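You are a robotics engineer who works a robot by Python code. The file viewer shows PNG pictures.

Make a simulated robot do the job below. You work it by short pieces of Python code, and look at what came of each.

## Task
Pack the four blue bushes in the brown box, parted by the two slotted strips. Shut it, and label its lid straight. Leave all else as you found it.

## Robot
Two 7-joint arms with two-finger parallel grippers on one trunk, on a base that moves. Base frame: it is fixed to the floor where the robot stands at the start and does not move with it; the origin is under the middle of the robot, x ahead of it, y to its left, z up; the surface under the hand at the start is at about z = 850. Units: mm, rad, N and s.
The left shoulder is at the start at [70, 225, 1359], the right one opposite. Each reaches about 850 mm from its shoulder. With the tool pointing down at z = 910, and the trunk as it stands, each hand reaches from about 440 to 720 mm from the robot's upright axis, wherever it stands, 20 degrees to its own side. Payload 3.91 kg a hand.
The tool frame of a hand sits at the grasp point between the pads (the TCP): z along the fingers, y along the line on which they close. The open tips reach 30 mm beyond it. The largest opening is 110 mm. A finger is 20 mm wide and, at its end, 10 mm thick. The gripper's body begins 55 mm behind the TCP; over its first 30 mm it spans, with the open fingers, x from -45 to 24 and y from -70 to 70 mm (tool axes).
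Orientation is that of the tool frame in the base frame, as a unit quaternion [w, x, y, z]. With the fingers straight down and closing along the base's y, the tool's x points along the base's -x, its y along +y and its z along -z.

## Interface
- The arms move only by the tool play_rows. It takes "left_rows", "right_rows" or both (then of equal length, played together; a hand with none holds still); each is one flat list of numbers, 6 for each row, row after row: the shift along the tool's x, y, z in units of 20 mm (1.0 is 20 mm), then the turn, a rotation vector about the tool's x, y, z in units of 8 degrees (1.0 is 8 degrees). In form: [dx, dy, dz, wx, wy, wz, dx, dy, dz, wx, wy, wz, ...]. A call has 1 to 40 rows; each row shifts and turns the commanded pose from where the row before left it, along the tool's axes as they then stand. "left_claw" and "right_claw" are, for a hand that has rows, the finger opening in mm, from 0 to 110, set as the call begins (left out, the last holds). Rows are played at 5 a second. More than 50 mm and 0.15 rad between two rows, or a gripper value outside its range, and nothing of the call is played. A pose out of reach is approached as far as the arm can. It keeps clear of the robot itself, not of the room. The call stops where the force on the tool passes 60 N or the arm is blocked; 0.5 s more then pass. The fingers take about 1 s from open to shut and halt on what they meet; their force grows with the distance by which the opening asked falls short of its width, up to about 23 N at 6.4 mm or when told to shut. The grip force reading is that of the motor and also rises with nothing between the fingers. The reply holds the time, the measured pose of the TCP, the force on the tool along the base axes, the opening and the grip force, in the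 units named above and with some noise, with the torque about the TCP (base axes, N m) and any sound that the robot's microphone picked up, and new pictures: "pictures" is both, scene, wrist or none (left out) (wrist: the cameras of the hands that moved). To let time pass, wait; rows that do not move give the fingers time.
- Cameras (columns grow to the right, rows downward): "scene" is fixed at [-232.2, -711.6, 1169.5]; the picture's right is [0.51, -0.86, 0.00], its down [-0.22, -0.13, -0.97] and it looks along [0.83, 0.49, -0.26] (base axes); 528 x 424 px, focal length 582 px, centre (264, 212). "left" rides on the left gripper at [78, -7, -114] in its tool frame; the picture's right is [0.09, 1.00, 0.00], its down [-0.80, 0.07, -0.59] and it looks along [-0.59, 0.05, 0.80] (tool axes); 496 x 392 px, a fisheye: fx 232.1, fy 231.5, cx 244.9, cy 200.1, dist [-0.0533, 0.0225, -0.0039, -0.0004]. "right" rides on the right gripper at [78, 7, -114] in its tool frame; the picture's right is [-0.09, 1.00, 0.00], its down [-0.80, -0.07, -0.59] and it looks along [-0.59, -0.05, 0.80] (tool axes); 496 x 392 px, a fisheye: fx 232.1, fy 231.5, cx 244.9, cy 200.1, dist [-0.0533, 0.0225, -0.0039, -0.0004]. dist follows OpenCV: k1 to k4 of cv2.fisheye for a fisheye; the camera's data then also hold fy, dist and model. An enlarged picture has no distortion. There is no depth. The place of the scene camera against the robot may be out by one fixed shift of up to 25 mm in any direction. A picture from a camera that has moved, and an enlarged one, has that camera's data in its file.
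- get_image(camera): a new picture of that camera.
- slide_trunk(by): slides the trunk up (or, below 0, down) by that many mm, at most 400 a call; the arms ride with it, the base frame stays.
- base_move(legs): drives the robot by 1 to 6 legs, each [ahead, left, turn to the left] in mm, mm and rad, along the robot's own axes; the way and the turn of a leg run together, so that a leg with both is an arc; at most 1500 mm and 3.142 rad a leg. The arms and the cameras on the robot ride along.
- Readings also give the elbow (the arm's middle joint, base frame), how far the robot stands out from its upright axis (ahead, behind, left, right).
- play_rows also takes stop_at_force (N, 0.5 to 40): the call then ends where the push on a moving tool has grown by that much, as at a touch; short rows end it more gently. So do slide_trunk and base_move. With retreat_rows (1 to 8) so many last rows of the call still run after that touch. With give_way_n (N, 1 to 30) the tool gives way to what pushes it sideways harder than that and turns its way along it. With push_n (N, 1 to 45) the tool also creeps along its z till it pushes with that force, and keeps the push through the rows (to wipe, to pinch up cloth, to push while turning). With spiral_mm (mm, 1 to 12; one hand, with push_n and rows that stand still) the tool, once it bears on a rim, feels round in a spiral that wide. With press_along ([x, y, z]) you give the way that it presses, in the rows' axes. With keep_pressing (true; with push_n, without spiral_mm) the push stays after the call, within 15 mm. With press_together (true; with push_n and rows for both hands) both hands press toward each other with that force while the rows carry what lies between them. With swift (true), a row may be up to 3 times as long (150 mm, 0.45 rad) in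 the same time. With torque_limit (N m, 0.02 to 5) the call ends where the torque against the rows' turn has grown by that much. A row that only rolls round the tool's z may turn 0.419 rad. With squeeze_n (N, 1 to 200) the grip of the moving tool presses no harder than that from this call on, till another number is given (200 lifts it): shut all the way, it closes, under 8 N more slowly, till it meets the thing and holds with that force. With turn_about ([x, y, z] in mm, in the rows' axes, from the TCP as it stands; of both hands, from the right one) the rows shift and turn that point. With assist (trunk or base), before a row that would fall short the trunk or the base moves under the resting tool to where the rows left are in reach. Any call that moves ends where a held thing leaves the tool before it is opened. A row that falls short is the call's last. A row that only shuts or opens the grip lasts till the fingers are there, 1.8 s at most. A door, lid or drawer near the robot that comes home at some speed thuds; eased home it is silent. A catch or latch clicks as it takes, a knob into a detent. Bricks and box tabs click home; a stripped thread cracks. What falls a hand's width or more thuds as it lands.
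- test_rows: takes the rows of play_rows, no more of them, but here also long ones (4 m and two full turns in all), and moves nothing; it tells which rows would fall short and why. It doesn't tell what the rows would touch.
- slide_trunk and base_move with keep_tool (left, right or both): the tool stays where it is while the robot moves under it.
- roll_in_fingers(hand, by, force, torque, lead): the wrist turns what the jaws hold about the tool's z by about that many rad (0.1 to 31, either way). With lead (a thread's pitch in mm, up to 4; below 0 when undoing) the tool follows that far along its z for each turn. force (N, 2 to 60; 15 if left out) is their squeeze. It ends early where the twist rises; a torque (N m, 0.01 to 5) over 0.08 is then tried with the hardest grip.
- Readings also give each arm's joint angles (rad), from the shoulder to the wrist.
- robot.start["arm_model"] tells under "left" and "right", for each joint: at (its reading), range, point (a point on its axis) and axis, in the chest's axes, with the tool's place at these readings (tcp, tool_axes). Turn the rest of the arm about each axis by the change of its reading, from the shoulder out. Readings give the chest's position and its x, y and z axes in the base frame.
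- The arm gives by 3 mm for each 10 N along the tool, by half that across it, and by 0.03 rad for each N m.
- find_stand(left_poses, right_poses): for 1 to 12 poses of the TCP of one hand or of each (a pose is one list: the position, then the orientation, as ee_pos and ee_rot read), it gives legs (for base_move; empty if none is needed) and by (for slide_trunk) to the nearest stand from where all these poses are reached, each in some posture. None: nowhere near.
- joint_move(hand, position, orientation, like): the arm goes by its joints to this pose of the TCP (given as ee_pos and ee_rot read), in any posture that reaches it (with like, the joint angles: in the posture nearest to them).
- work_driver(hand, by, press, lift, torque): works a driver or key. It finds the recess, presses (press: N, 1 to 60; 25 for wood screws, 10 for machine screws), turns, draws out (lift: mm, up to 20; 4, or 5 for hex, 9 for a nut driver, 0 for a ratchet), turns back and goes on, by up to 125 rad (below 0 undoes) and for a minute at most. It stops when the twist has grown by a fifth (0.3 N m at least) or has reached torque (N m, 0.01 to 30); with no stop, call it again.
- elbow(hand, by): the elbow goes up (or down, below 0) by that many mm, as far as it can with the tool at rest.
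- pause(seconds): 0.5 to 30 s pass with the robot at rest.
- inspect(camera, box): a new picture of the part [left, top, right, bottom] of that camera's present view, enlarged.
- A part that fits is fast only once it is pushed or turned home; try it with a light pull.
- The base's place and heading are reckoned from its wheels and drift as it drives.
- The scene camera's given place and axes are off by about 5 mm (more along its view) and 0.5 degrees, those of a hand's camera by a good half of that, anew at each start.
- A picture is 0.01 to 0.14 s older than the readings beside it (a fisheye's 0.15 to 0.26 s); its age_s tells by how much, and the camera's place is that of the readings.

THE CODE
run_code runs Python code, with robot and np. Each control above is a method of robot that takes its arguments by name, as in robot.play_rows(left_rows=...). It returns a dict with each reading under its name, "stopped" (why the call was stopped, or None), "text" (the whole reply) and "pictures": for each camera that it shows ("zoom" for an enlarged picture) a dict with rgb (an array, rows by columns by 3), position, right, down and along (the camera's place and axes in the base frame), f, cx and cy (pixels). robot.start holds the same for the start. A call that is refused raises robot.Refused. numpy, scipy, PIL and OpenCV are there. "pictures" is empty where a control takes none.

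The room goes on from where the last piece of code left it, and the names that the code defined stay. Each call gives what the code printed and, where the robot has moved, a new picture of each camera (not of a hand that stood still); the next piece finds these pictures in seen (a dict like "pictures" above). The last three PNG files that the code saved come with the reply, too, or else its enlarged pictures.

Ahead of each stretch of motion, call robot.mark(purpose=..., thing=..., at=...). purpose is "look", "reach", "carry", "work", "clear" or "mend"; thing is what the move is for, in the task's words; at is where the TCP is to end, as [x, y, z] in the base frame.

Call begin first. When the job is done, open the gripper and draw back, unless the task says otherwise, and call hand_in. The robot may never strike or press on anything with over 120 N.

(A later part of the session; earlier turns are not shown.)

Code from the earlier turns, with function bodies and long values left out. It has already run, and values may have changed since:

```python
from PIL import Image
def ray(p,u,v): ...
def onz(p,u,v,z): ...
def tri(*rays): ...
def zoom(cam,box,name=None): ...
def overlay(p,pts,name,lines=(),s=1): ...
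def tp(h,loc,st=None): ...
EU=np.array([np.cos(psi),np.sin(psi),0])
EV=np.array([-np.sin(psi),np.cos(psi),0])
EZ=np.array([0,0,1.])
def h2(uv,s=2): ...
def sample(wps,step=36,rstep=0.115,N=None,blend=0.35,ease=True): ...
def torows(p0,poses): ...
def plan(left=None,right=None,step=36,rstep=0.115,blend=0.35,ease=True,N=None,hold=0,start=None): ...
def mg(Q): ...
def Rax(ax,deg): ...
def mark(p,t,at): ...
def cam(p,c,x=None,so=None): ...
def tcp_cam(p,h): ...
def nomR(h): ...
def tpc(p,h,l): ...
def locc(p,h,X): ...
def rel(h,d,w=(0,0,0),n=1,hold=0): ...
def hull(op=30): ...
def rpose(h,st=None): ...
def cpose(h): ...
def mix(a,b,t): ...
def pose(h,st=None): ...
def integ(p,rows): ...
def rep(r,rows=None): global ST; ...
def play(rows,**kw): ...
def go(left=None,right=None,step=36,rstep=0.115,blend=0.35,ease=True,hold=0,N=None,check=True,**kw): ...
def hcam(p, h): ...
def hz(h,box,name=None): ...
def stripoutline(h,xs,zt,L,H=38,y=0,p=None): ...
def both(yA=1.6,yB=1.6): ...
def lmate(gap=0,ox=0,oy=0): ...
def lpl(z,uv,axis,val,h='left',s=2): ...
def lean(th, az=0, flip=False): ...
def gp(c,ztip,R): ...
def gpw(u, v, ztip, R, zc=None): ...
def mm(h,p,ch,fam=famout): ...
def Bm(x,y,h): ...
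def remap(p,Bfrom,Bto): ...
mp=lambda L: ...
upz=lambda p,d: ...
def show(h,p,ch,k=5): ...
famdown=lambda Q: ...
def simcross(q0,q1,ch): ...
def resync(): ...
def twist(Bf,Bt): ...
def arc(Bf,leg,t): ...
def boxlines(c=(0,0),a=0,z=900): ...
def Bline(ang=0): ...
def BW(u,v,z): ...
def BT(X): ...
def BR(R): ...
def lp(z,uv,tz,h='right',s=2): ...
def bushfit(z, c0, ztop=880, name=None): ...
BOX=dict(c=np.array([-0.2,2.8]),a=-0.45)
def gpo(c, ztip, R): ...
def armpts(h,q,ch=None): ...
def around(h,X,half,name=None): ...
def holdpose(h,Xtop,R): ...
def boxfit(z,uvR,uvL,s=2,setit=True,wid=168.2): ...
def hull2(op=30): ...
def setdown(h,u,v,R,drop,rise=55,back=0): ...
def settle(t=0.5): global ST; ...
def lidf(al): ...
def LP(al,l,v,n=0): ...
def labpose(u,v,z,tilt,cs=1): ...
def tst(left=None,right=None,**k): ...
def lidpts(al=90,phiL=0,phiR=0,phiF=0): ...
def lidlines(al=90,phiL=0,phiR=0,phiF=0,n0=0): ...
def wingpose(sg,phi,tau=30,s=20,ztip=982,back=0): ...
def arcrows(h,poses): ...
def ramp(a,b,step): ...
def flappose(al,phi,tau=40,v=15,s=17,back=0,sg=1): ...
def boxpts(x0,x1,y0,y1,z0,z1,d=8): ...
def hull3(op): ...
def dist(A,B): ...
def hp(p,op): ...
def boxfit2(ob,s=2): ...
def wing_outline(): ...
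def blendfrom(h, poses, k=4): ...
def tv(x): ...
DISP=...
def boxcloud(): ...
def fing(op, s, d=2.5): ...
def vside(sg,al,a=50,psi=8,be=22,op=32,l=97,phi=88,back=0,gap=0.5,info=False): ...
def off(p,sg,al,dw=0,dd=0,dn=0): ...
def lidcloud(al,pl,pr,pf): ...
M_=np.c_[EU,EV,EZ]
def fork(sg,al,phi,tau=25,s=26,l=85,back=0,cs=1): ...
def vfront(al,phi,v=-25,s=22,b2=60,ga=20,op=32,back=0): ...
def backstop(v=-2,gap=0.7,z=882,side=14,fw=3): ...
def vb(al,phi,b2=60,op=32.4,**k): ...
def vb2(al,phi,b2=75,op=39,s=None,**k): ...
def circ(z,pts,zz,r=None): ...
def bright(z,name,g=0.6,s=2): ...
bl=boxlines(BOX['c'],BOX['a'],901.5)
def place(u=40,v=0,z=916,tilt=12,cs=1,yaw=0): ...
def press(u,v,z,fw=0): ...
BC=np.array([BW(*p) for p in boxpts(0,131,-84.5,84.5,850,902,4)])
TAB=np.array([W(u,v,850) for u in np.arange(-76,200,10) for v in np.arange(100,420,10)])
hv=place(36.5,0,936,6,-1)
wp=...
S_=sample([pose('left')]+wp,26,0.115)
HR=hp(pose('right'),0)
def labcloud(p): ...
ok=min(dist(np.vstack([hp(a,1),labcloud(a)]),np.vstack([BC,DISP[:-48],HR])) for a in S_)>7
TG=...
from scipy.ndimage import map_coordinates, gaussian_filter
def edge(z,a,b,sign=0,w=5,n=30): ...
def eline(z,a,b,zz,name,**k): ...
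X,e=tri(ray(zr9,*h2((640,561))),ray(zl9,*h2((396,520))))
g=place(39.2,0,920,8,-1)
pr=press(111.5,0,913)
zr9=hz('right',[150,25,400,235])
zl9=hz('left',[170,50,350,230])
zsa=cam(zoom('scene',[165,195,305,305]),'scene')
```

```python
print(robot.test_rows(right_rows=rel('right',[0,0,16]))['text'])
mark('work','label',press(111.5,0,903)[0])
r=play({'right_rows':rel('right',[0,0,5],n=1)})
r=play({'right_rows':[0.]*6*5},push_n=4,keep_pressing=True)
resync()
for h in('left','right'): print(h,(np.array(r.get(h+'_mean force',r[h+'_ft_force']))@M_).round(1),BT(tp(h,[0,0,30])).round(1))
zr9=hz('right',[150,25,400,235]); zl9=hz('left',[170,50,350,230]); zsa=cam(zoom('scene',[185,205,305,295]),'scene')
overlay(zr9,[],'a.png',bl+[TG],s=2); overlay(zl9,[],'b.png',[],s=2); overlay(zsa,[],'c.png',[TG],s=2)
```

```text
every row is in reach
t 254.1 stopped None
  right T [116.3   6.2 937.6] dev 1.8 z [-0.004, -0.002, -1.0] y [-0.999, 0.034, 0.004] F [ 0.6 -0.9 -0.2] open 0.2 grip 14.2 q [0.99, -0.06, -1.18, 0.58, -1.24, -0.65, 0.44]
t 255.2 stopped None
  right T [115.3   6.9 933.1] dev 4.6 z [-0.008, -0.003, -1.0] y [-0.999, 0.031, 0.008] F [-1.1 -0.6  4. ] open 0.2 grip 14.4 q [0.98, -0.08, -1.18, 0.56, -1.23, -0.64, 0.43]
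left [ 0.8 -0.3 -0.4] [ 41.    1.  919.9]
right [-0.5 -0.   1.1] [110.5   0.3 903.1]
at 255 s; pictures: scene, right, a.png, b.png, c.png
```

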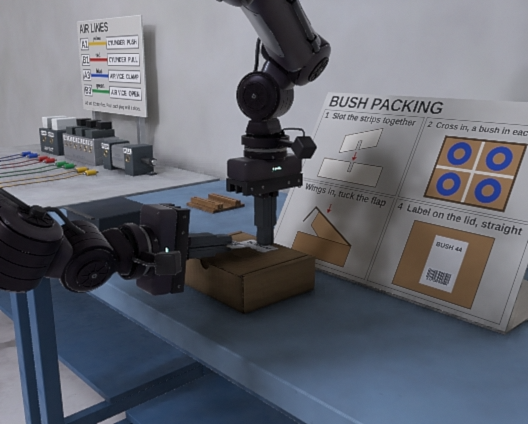

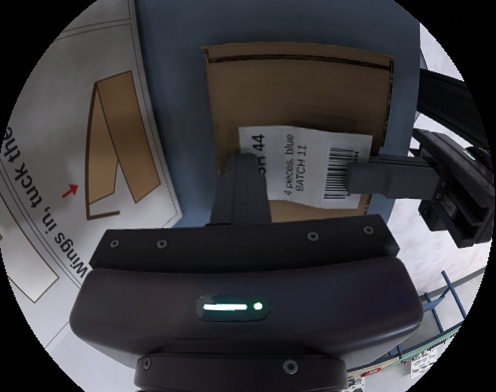

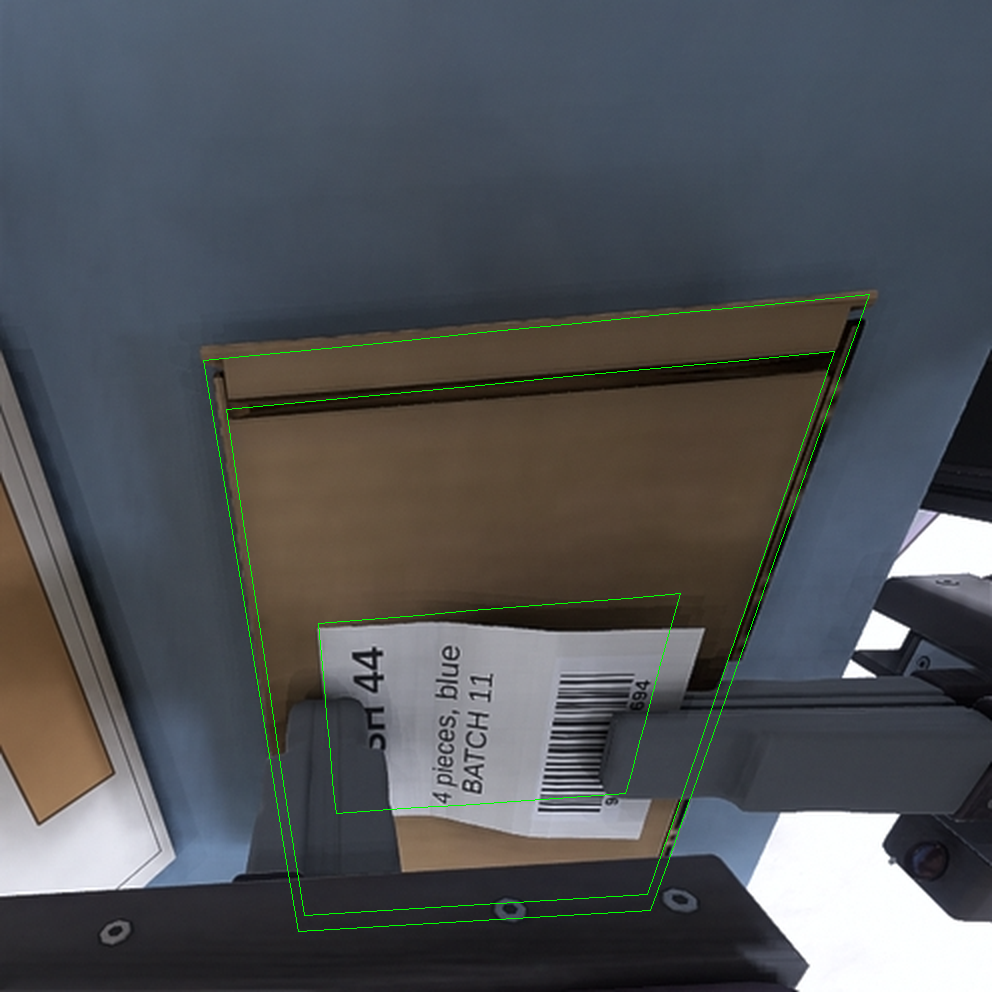

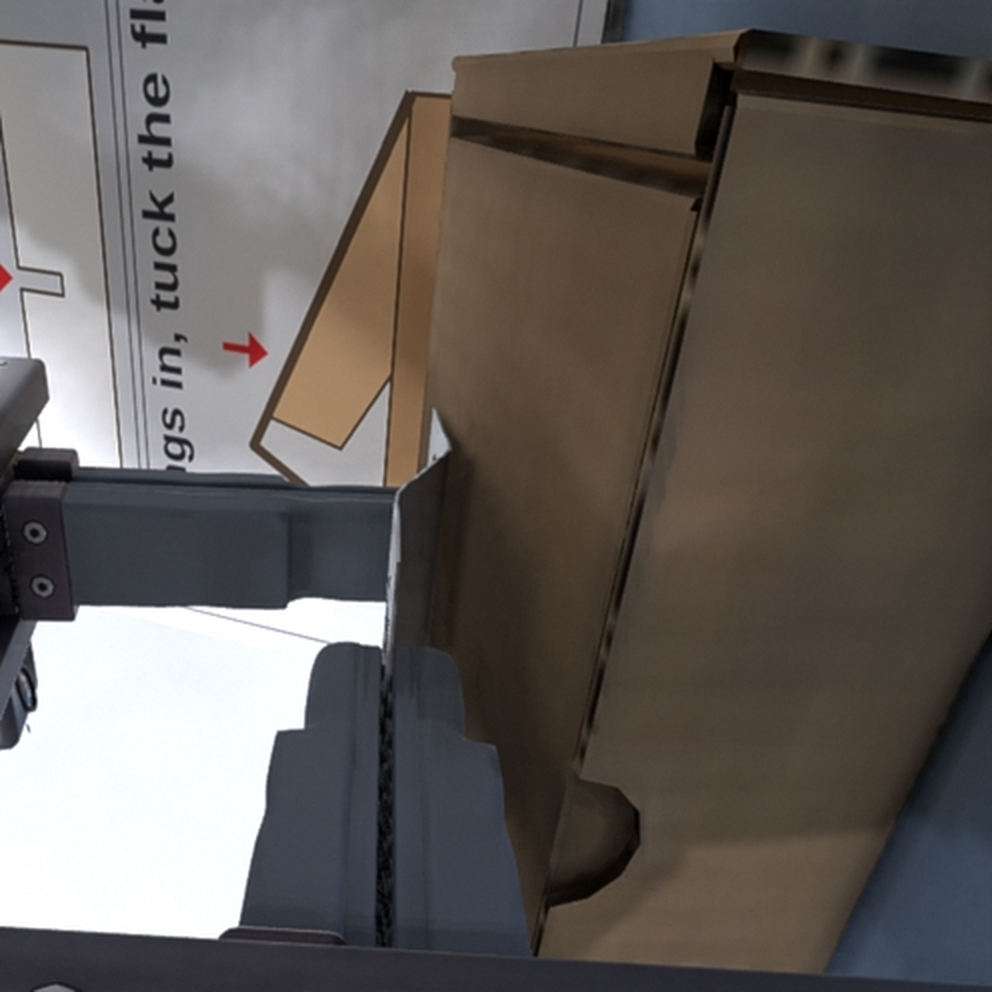

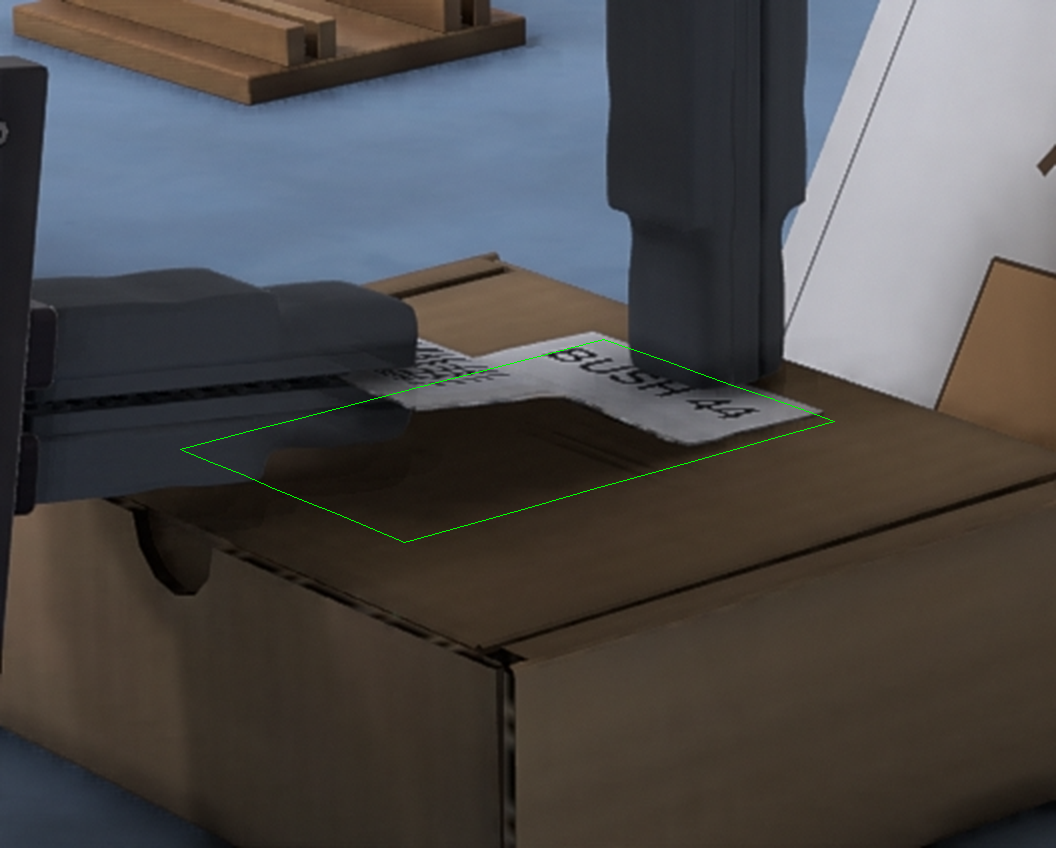

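```python
P,R=pose('left'); Rb=Rax(EZ,BOX['a'])
wp=[(P-Rb@EU*28+EZ*2,R),(P-Rb@EU*95+EZ*22+EV*10,R)]
rows=plan(left=wp,step=14,hold=3); rows['left_rows']=torows((P,R),[(P+EZ*0.8,R),(P+EZ*1.5,R)])+rows['left_rows']
tt=robot.test_rows(**rows)['text']; print(tt)
if 'every row' in tt:
    mark('clear','label',wp[-1][0])
    r=play(rows,left_claw=8)
    for h in('left','right'): print(h,(np.array(r.get(h+'_mean force',r[h+'_ft_force']))@M_).round(1),BT(tp(h,[0,0,30])).round(1))
    zr9=hz('right',[150,25,400,235]); zl9=hz('left',[170,50,350,230]); zsa=cam(zoom('scene',[185,205,305,295]),'scene')
    overlay(zr9,[],'a.png',bl+[TG],s=2); overlay(zl9,[],'b.png',[],s=2); overlay(zsa,[],'c.png',[TG],s=2)
```

```text
every row is in reach
t 258.8 stopped None
  left T [-79.1  23.8 947.3] dev 1.2 z [0.99, -0.031, -0.136] y [-0.136, 0.007, -0.991] F [ 0.3 -0.   0. ] open 8.8 grip 0.1 q [-0.3, 0.13, -1.09, 1.36, 1.12, 0.26, 1.88]
  right T [115.3   7.  933.1] dev 0.9 z [-0.008, -0.003, -1.0] y [-0.999, 0.031, 0.008] F [-0.2  0.3  6.1] open 0.2 grip 13.9 q [0.98, -0.08, -1.18, 0.56, -1.22, -0.64, 0.42]
left [-0.   0.1  0. ] [-54.4  10.6 943.3]
right [ 0.1 -0.4  4.7] [110.5   0.4 903.1]
at 259 s; pictures: scene, left, a.png, b.png, c.png
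```

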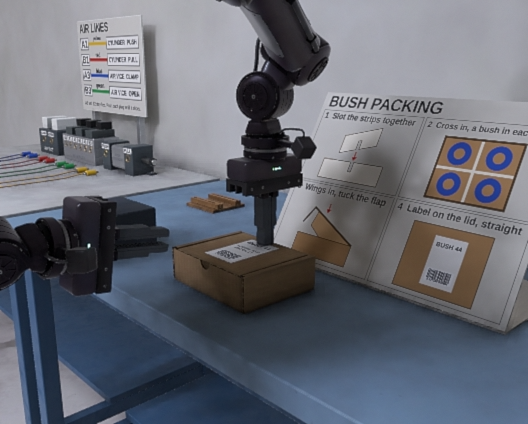

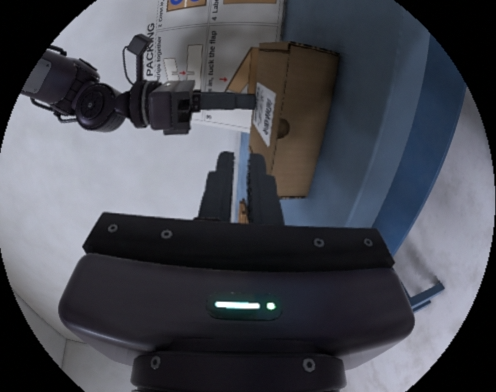

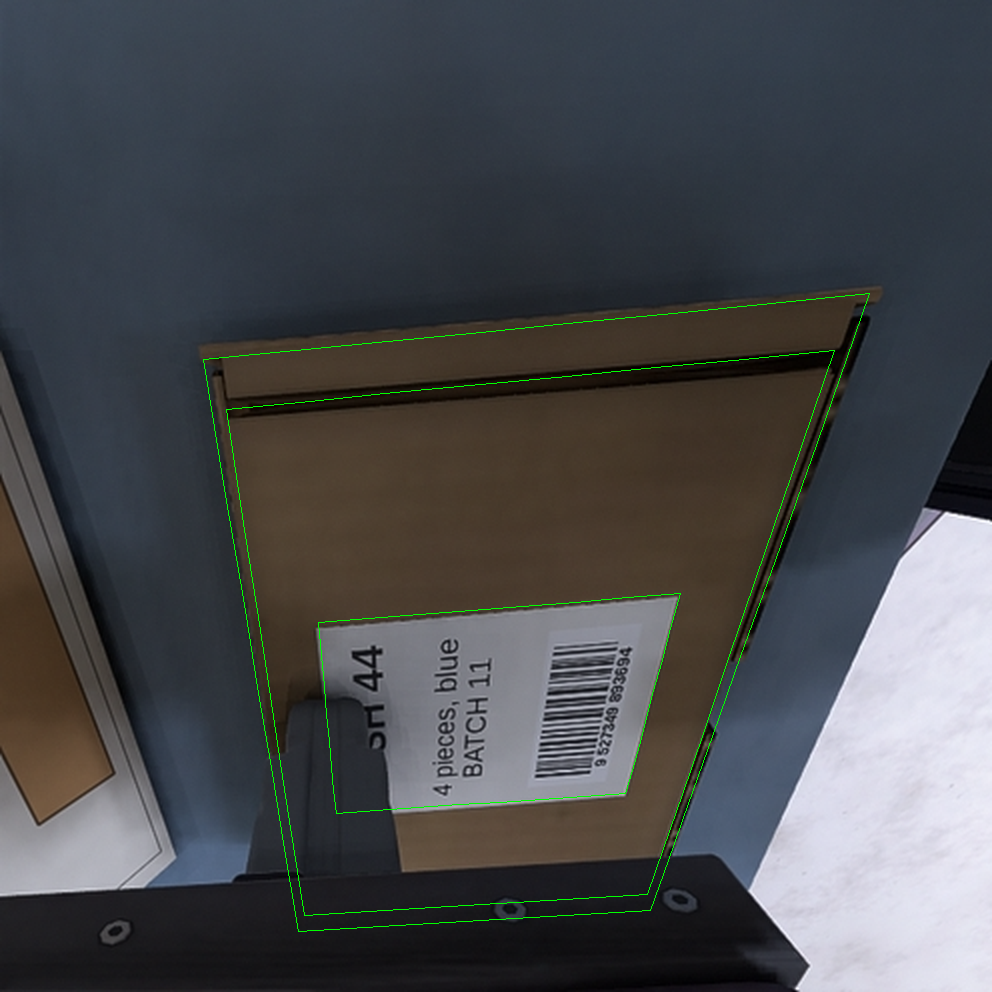

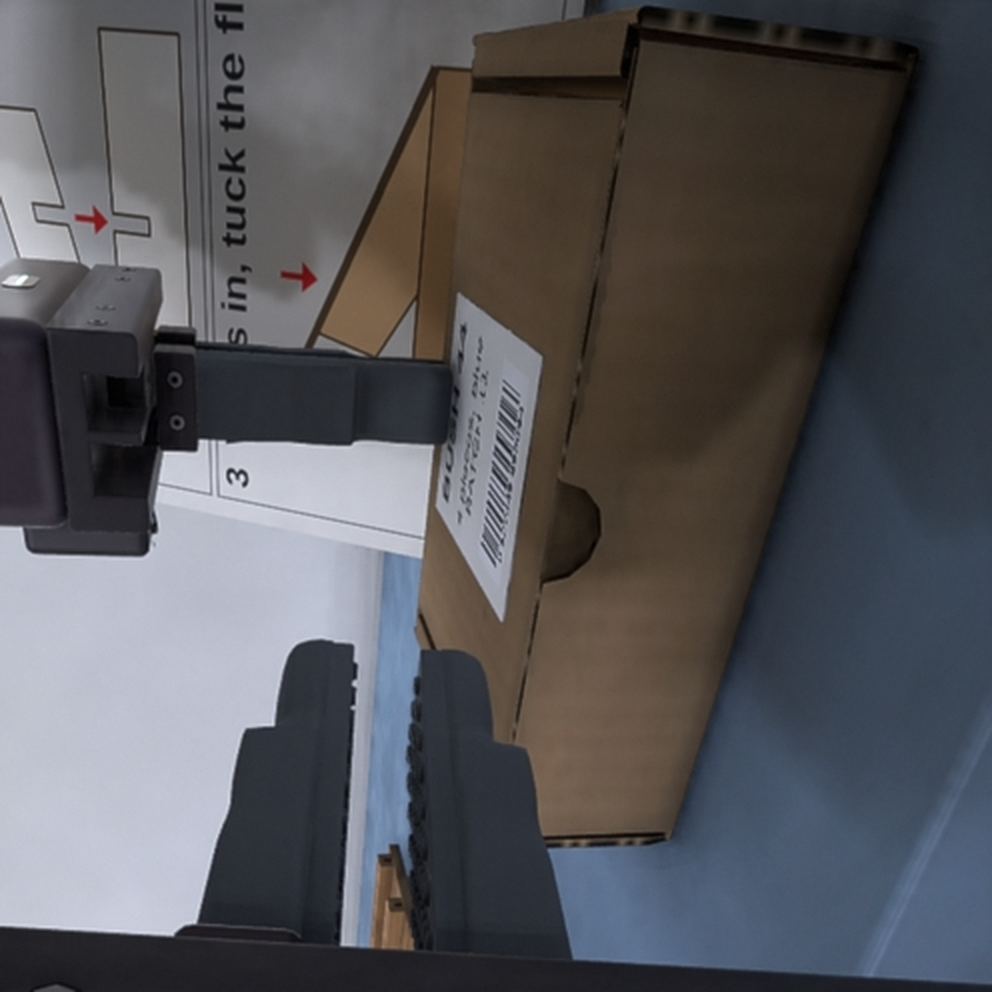

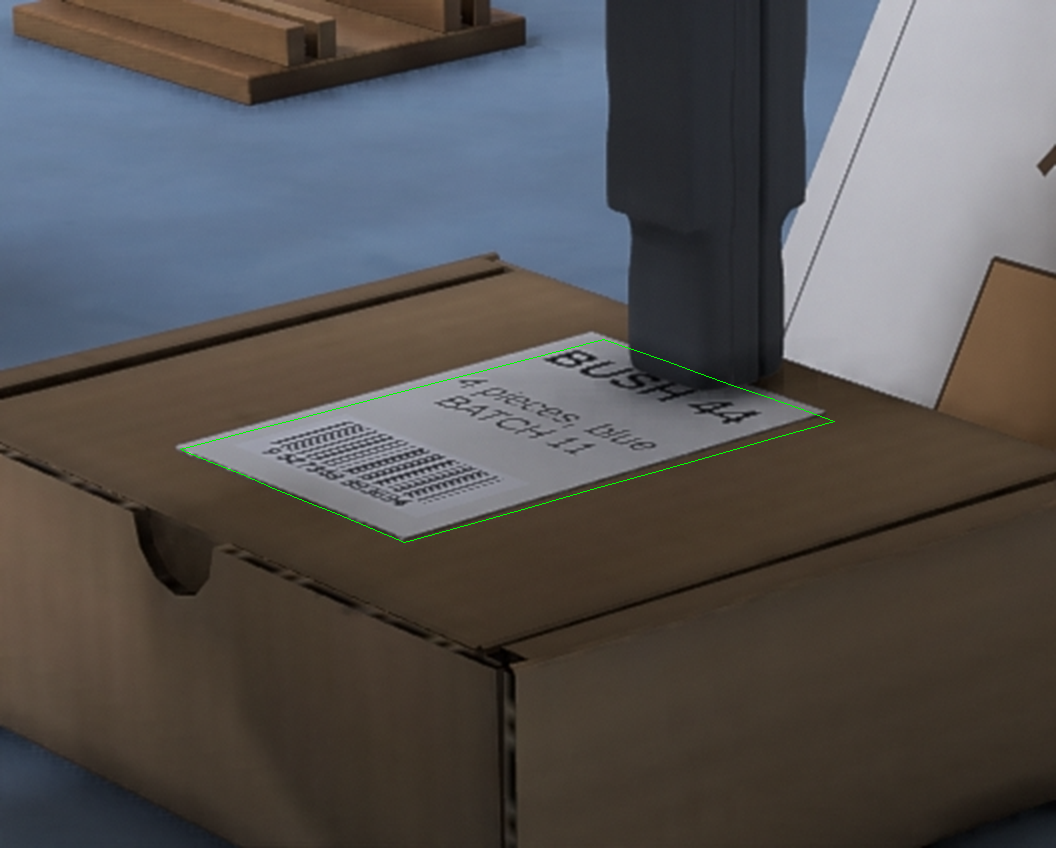

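```python
def pat(u,zl,F=8):
    P,R=pose('right'); g=press(u,0.4,zl+1.0); mid=mix((P,R),g,0.5)
    mark('work','label',g[0])
    ps=[(P+EZ*4.5+(g[0]-P)*0.08,R),(mid[0]+EZ*7,mid[1]),(g[0]+EZ*4+(P-g[0])*0.06,g[1]),g]
    r=play(arcrows('right',ps))
    r=play({'right_rows':[0.]*6*7},push_n=F); resync()
    print('   pat',BT(tp('right',[0,0,30])).round(1),(np.array(r['right_mean force'])@M_).round(1)); return r
r=pat(96,902.8); r=pat(66,902.3)
zr9=hz('right',[150,25,400,235]); zl9=hz('left',[170,50,350,230]); zsa=cam(zoom('scene',[165,205,325,325]),'scene')
overlay(zr9,[],'a.png',[],s=2); overlay(zl9,[],'b.png',[],s=2); overlay(zsa,[],'c.png',[],s=2)
```

```text
t 259.9 stopped None
  right T [100.8   6.8 933.5] dev 2.1 z [-0.001, 0.001, -1.0] y [-0.999, 0.034, 0.001] F [-0.4  0.2  1.3] open 0.2 grip 14.5 q [0.94, -0.01, -1.18, 0.7, -1.25, -0.67, 0.5]
t 261.5 stopped None
  right T [101.    6.6 933.3] dev 1.4 z [0.0, 0.001, -1.0] y [-0.999, 0.036, -0.0] F [-1.9 -2.4  9.6] open 0.2 grip 14.7 q [0.94, -0.02, -1.18, 0.69, -1.24, -0.67, 0.5]
   pat [ 96.9  -1.  902.6] [-1.2 -1.3  7.5]
t 262.7 stopped None
  right T [ 70.8   8.8 932.7] dev 2.7 z [0.002, 0.0, -1.0] y [-0.999, 0.035, -0.002] F [ 2.7 -0.1  5. ] open 0.2 grip 14.2 q [0.88, 0.05, -1.18, 0.89, -1.3, -0.72, 0.61]
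t 264.3 stopped None
  right T [ 70.9   9.  932.1] dev 2.0 z [0.003, 0.0, -1.0] y [-0.999, 0.034, -0.003] F [ 2.2 -1.2  6.1] open 0.2 grip 14.5 q [0.88, 0.05, -1.18, 0.88, -1.29, -0.72, 0.61]
   pat [ 66.8   1.3 900.7] [ 1.8 -0.1  7.4]
at 264 s; pictures: scene, right, a.png, b.png, c.png
```

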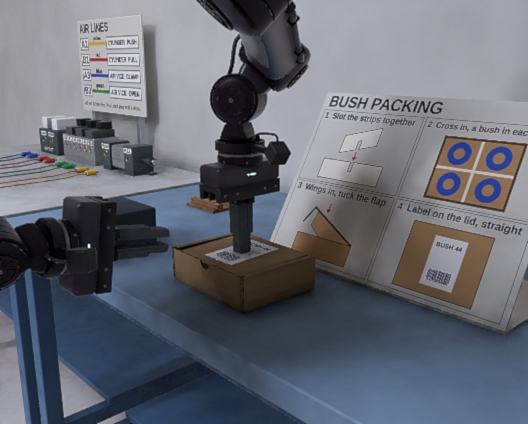

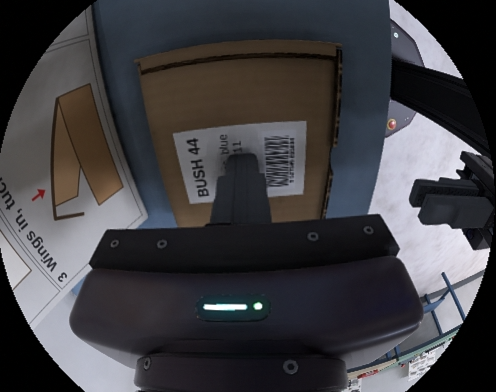

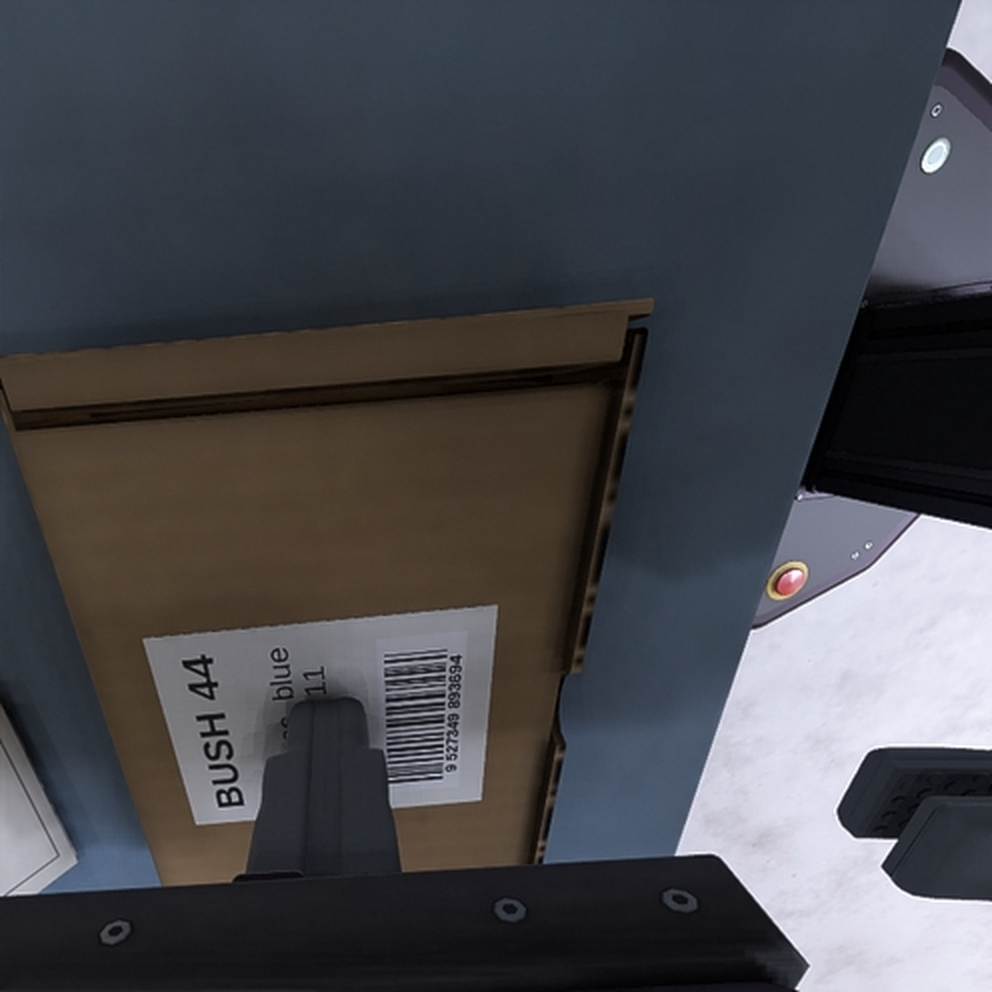

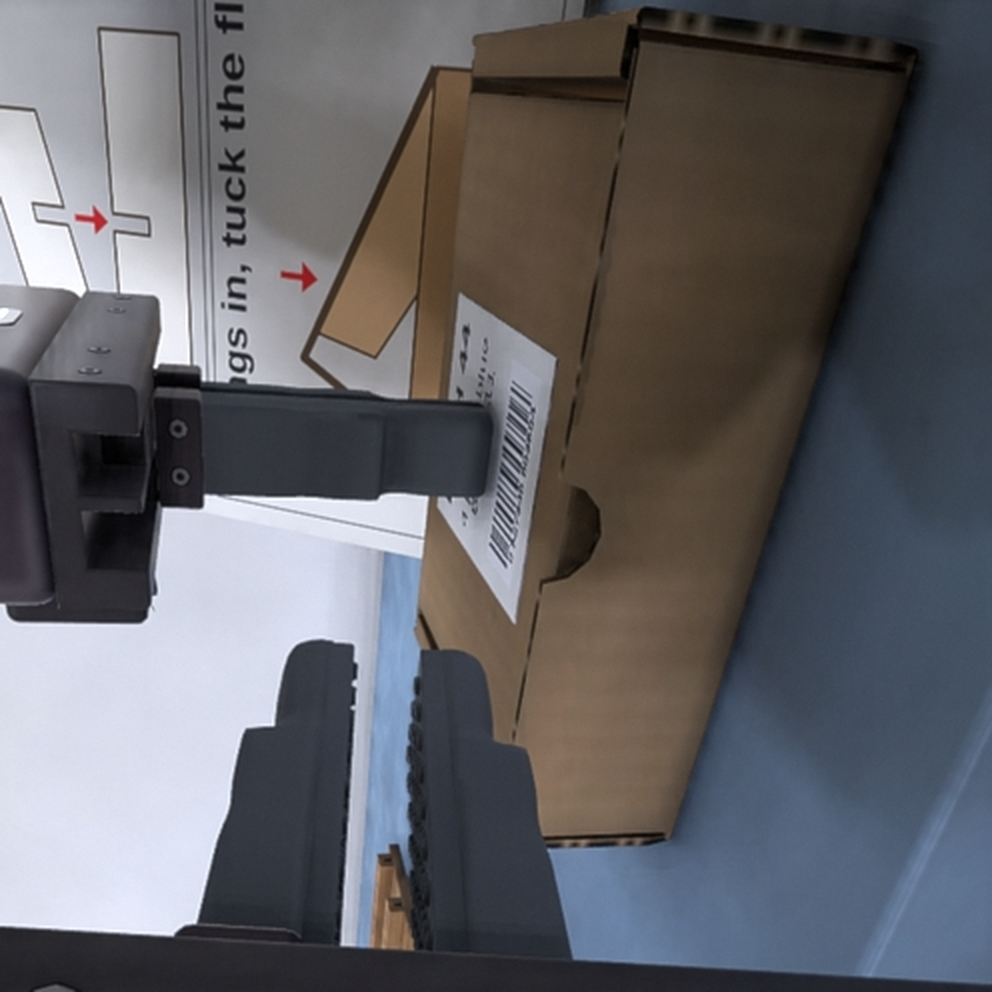

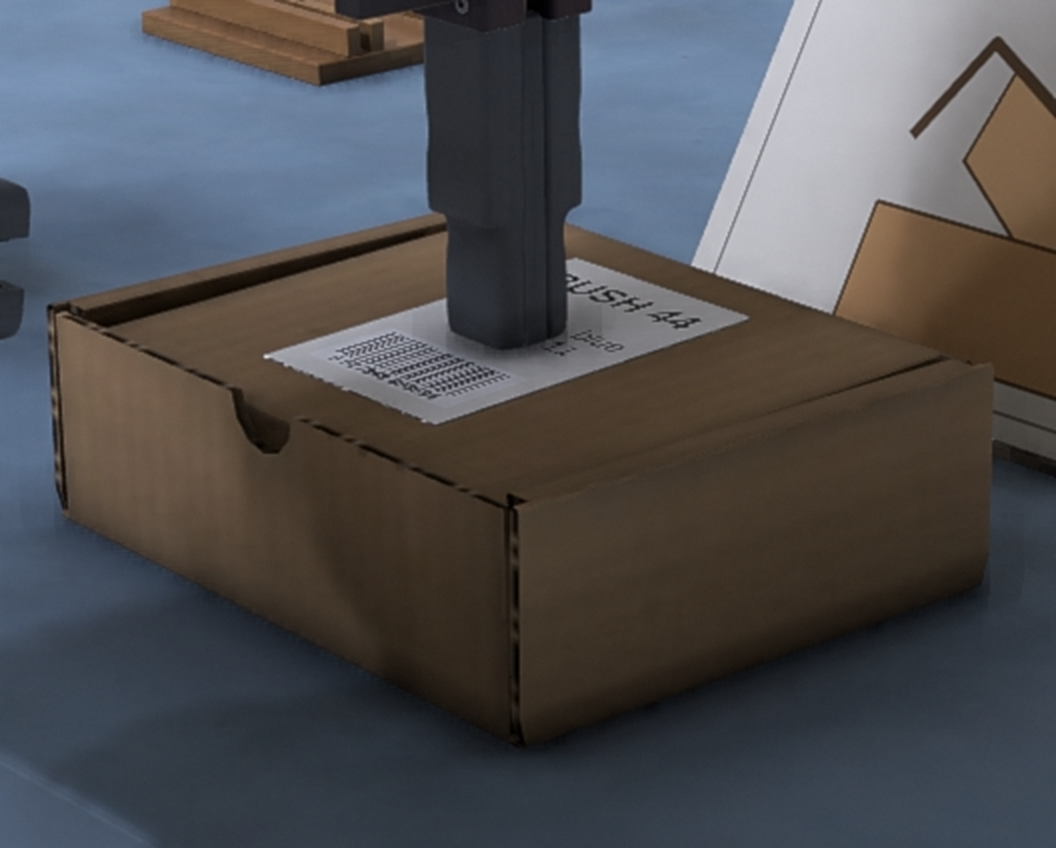

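```python
print(dist(hp(press(36,0,899),0),hp(pose('left'),9)).round(1))
r=pat(36,899.6)
P,R=pose('right'); g=(P+EZ*85-Rb@EV*15+Rb@EU*15,R)
mark('clear','box',g[0])
rows=plan(right=[(P+EZ*30,R),g],step=18)
a=rows['right_rows']; r=play({'right_rows':a[:12]}) ; r=play({'right_rows':a[12:]+[0.]*18},right_claw=60)
zr9=hz('right',[130,20,350,240]); zl9=hz('left',[170,30,370,230]); zsa=cam(zoom('scene',[165,205,325,325]),'scene')
overlay(zr9,[],'a.png',[],s=2); overlay(zl9,[],'b.png',[],s=2); overlay(zsa,[],'c.png',[],s=2)
```

```text
33.2
t 265.5 stopped None
  right T [ 40.2   9.5 930.3] dev 1.8 z [0.001, 0.0, -1.0] y [-0.999, 0.035, -0.001] F [ 1.  -0.4  3.5] open 0.2 grip 14.1 q [0.82, 0.11, -1.18, 1.04, -1.34, -0.77, 0.71]
t 267.1 stopped None
  right T [ 39.8   9.6 930. ] dev 1.5 z [-0.001, 0.0, -1.0] y [-0.999, 0.035, 0.001] F [ 0.1 -0.1  6.7] open 0.2 grip 14.1 q [0.82, 0.1, -1.18, 1.02, -1.34, -0.76, 0.71]
   pat [ 34.3   0.7 899.3] [-0.3 -1.1  7.6]
t 268.3 stopped None
  right T [ 39.2   9.7 947.1] dev 2.2 z [-0.006, 0.001, -1.0] y [-0.999, 0.033, 0.006] F [-0.6  0.7 -0.4] open 0.2 grip 13.9 q [0.83, 0.11, -1.16, 1.07, -1.41, -0.77, 0.76]
t 270.0 stopped None
  right T [  53.7   -5.6 1012.8] dev 2.7 z [-0.005, 0.001, -1.0] y [-0.999, 0.034, 0.005] F [-1.   0.  -0.3] open 60.1 grip 0.0 q [1.11, 0.2, -1.43, 1.25, -1.46, -0.44, 1.01]
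at 270 s; pictures: scene, right, a.png, b.png, c.png
```

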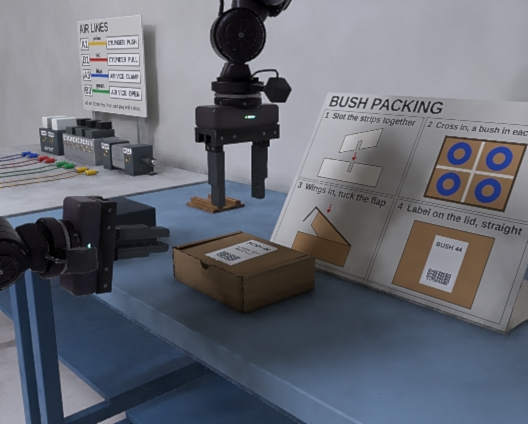

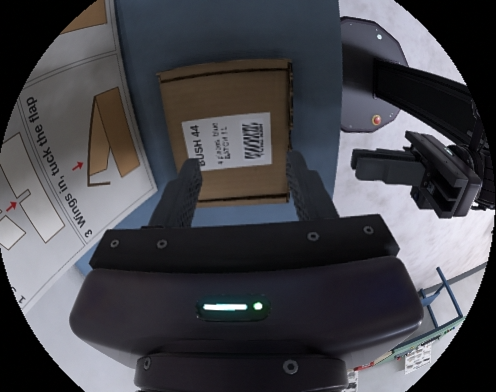

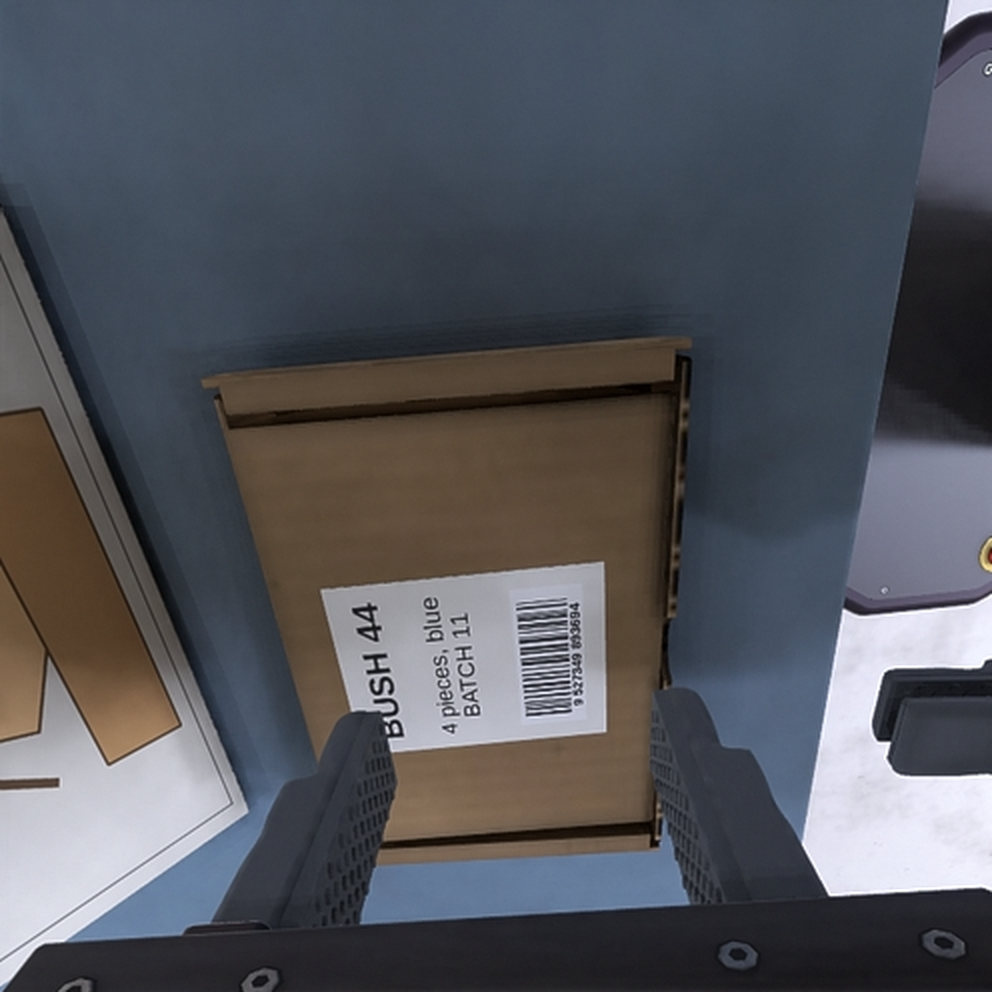

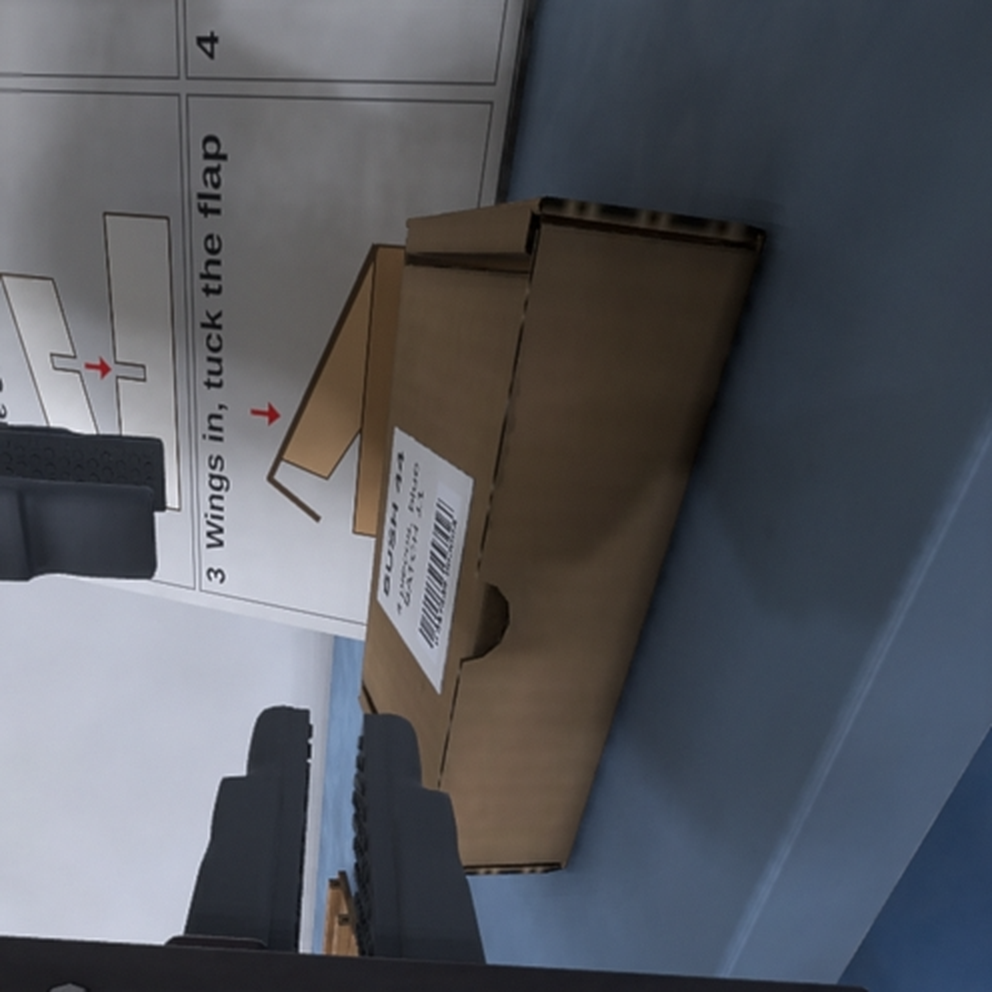

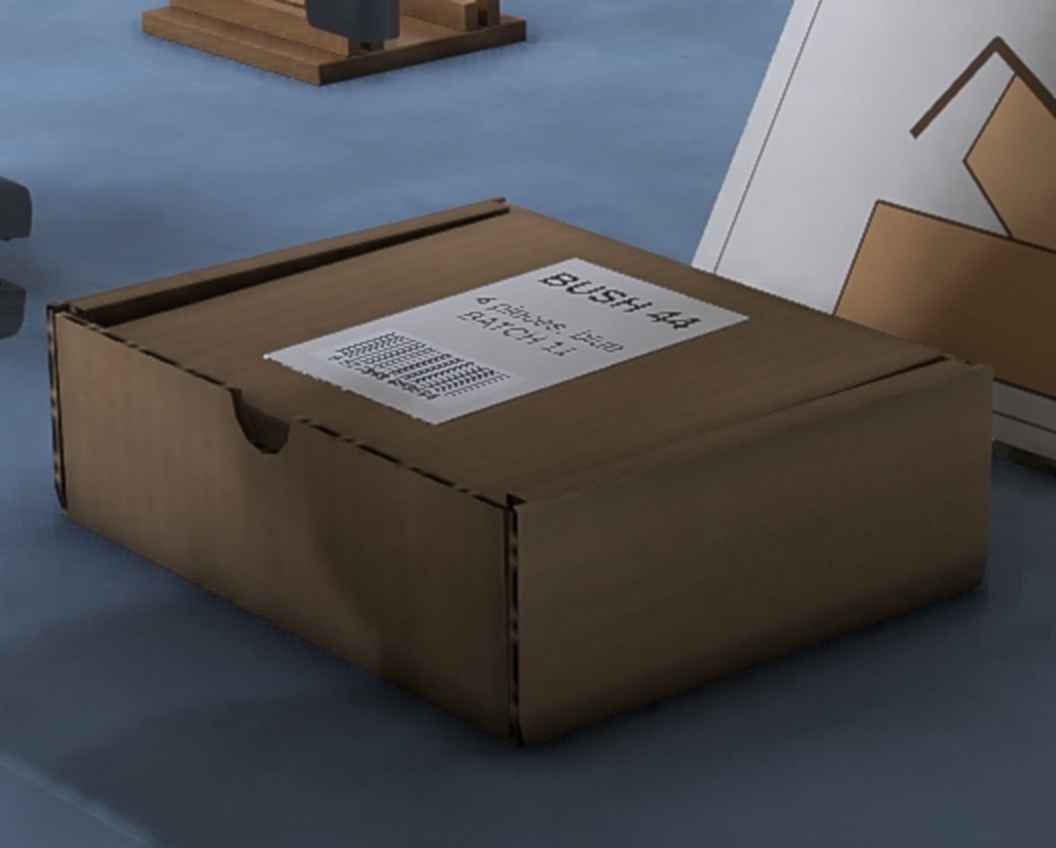

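```python
eline(zr9,(335,587),(595,563),901,'label right'); eline(zr9,(405,752),(598,733),900,'label left'); eline(zr9,(604,572),(607,724),898.8,'label near'); eline(zr9,(324,597),(348,705),902.4,'label far')
eline(zr9,(225,375),(670,340),902,'box right'); eline(zr9,(390,863),(645,850),902,'box left'); eline(zr9,(220,415),(312,755),902.5,'box back')
PL,RL=pose('left'); PR,RR=pose('right')
gl=(PL-Rb@EU*45+EZ*45+EV*45,RL); gr=(PR+EZ*50-Rb@EU*35-EV*45,RR)
mark('clear','box',gl[0])
r=go(left=[gl],right=[gr],step=20,hold=2,left_claw=60)
r=settle(3)
now=robot.get_image(camera='scene')['pictures']['scene']['rgb']; st=robot.start['pictures']['scene']['rgb']
Image.fromarray(np.vstack([st[80:380],now[80:380]])).resize((1056,1200),Image.LANCZOS).save('a.png')
zsa=cam(zoom('scene',[165,205,325,325]),'scene'); overlay(zsa,[],'c.png',[],s=2)
print(BOX)
```

```text
label right  yaw +0.74  at v=-29.9  (107..24) sd 0.06
label left   yaw +1.28  at v=30.8  (96..24) sd 0.04
label near   yaw +0.16  at u=21.3  (-27..27) sd 0.04
label far    yaw +0.26  at u=111.7  (-27..10) sd 0.03
box right    yaw -0.80  at v=-87.3  (123..4) sd 0.02
box left     yaw -0.89  at v=83.7  (112..6) sd 0.06
box back     yaw -0.61  at u=128.5  (-79..29) sd 0.07
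t 271.7 stopped None
  left T [-124.7   69.6  992. ] dev 2.3 z [0.99, -0.031, -0.141] y [-0.141, 0.006, -0.99] F [0.7 0.6 0.4] open 59.3 grip 0.1 q [-0.43, 0.35, -1.14, 1.68, 1.18, 0.24, 1.82]
  right T [  18.9  -49.1 1062.1] dev 2.6 z [-0.004, 0.002, -1.0] y [-0.999, 0.034, 0.004] F [ 0.2  0.2 -0.5] open 60.1 grip 0.1 q [1.34, 0.4, -1.63, 1.64, -1.43, -0.22, 1.25]
{'c': array([ 4.6, 10.3]), 'a': -2.0, 'z': 901.5}
at 275 s; pictures: scene, right, left, a.png, c.png
```

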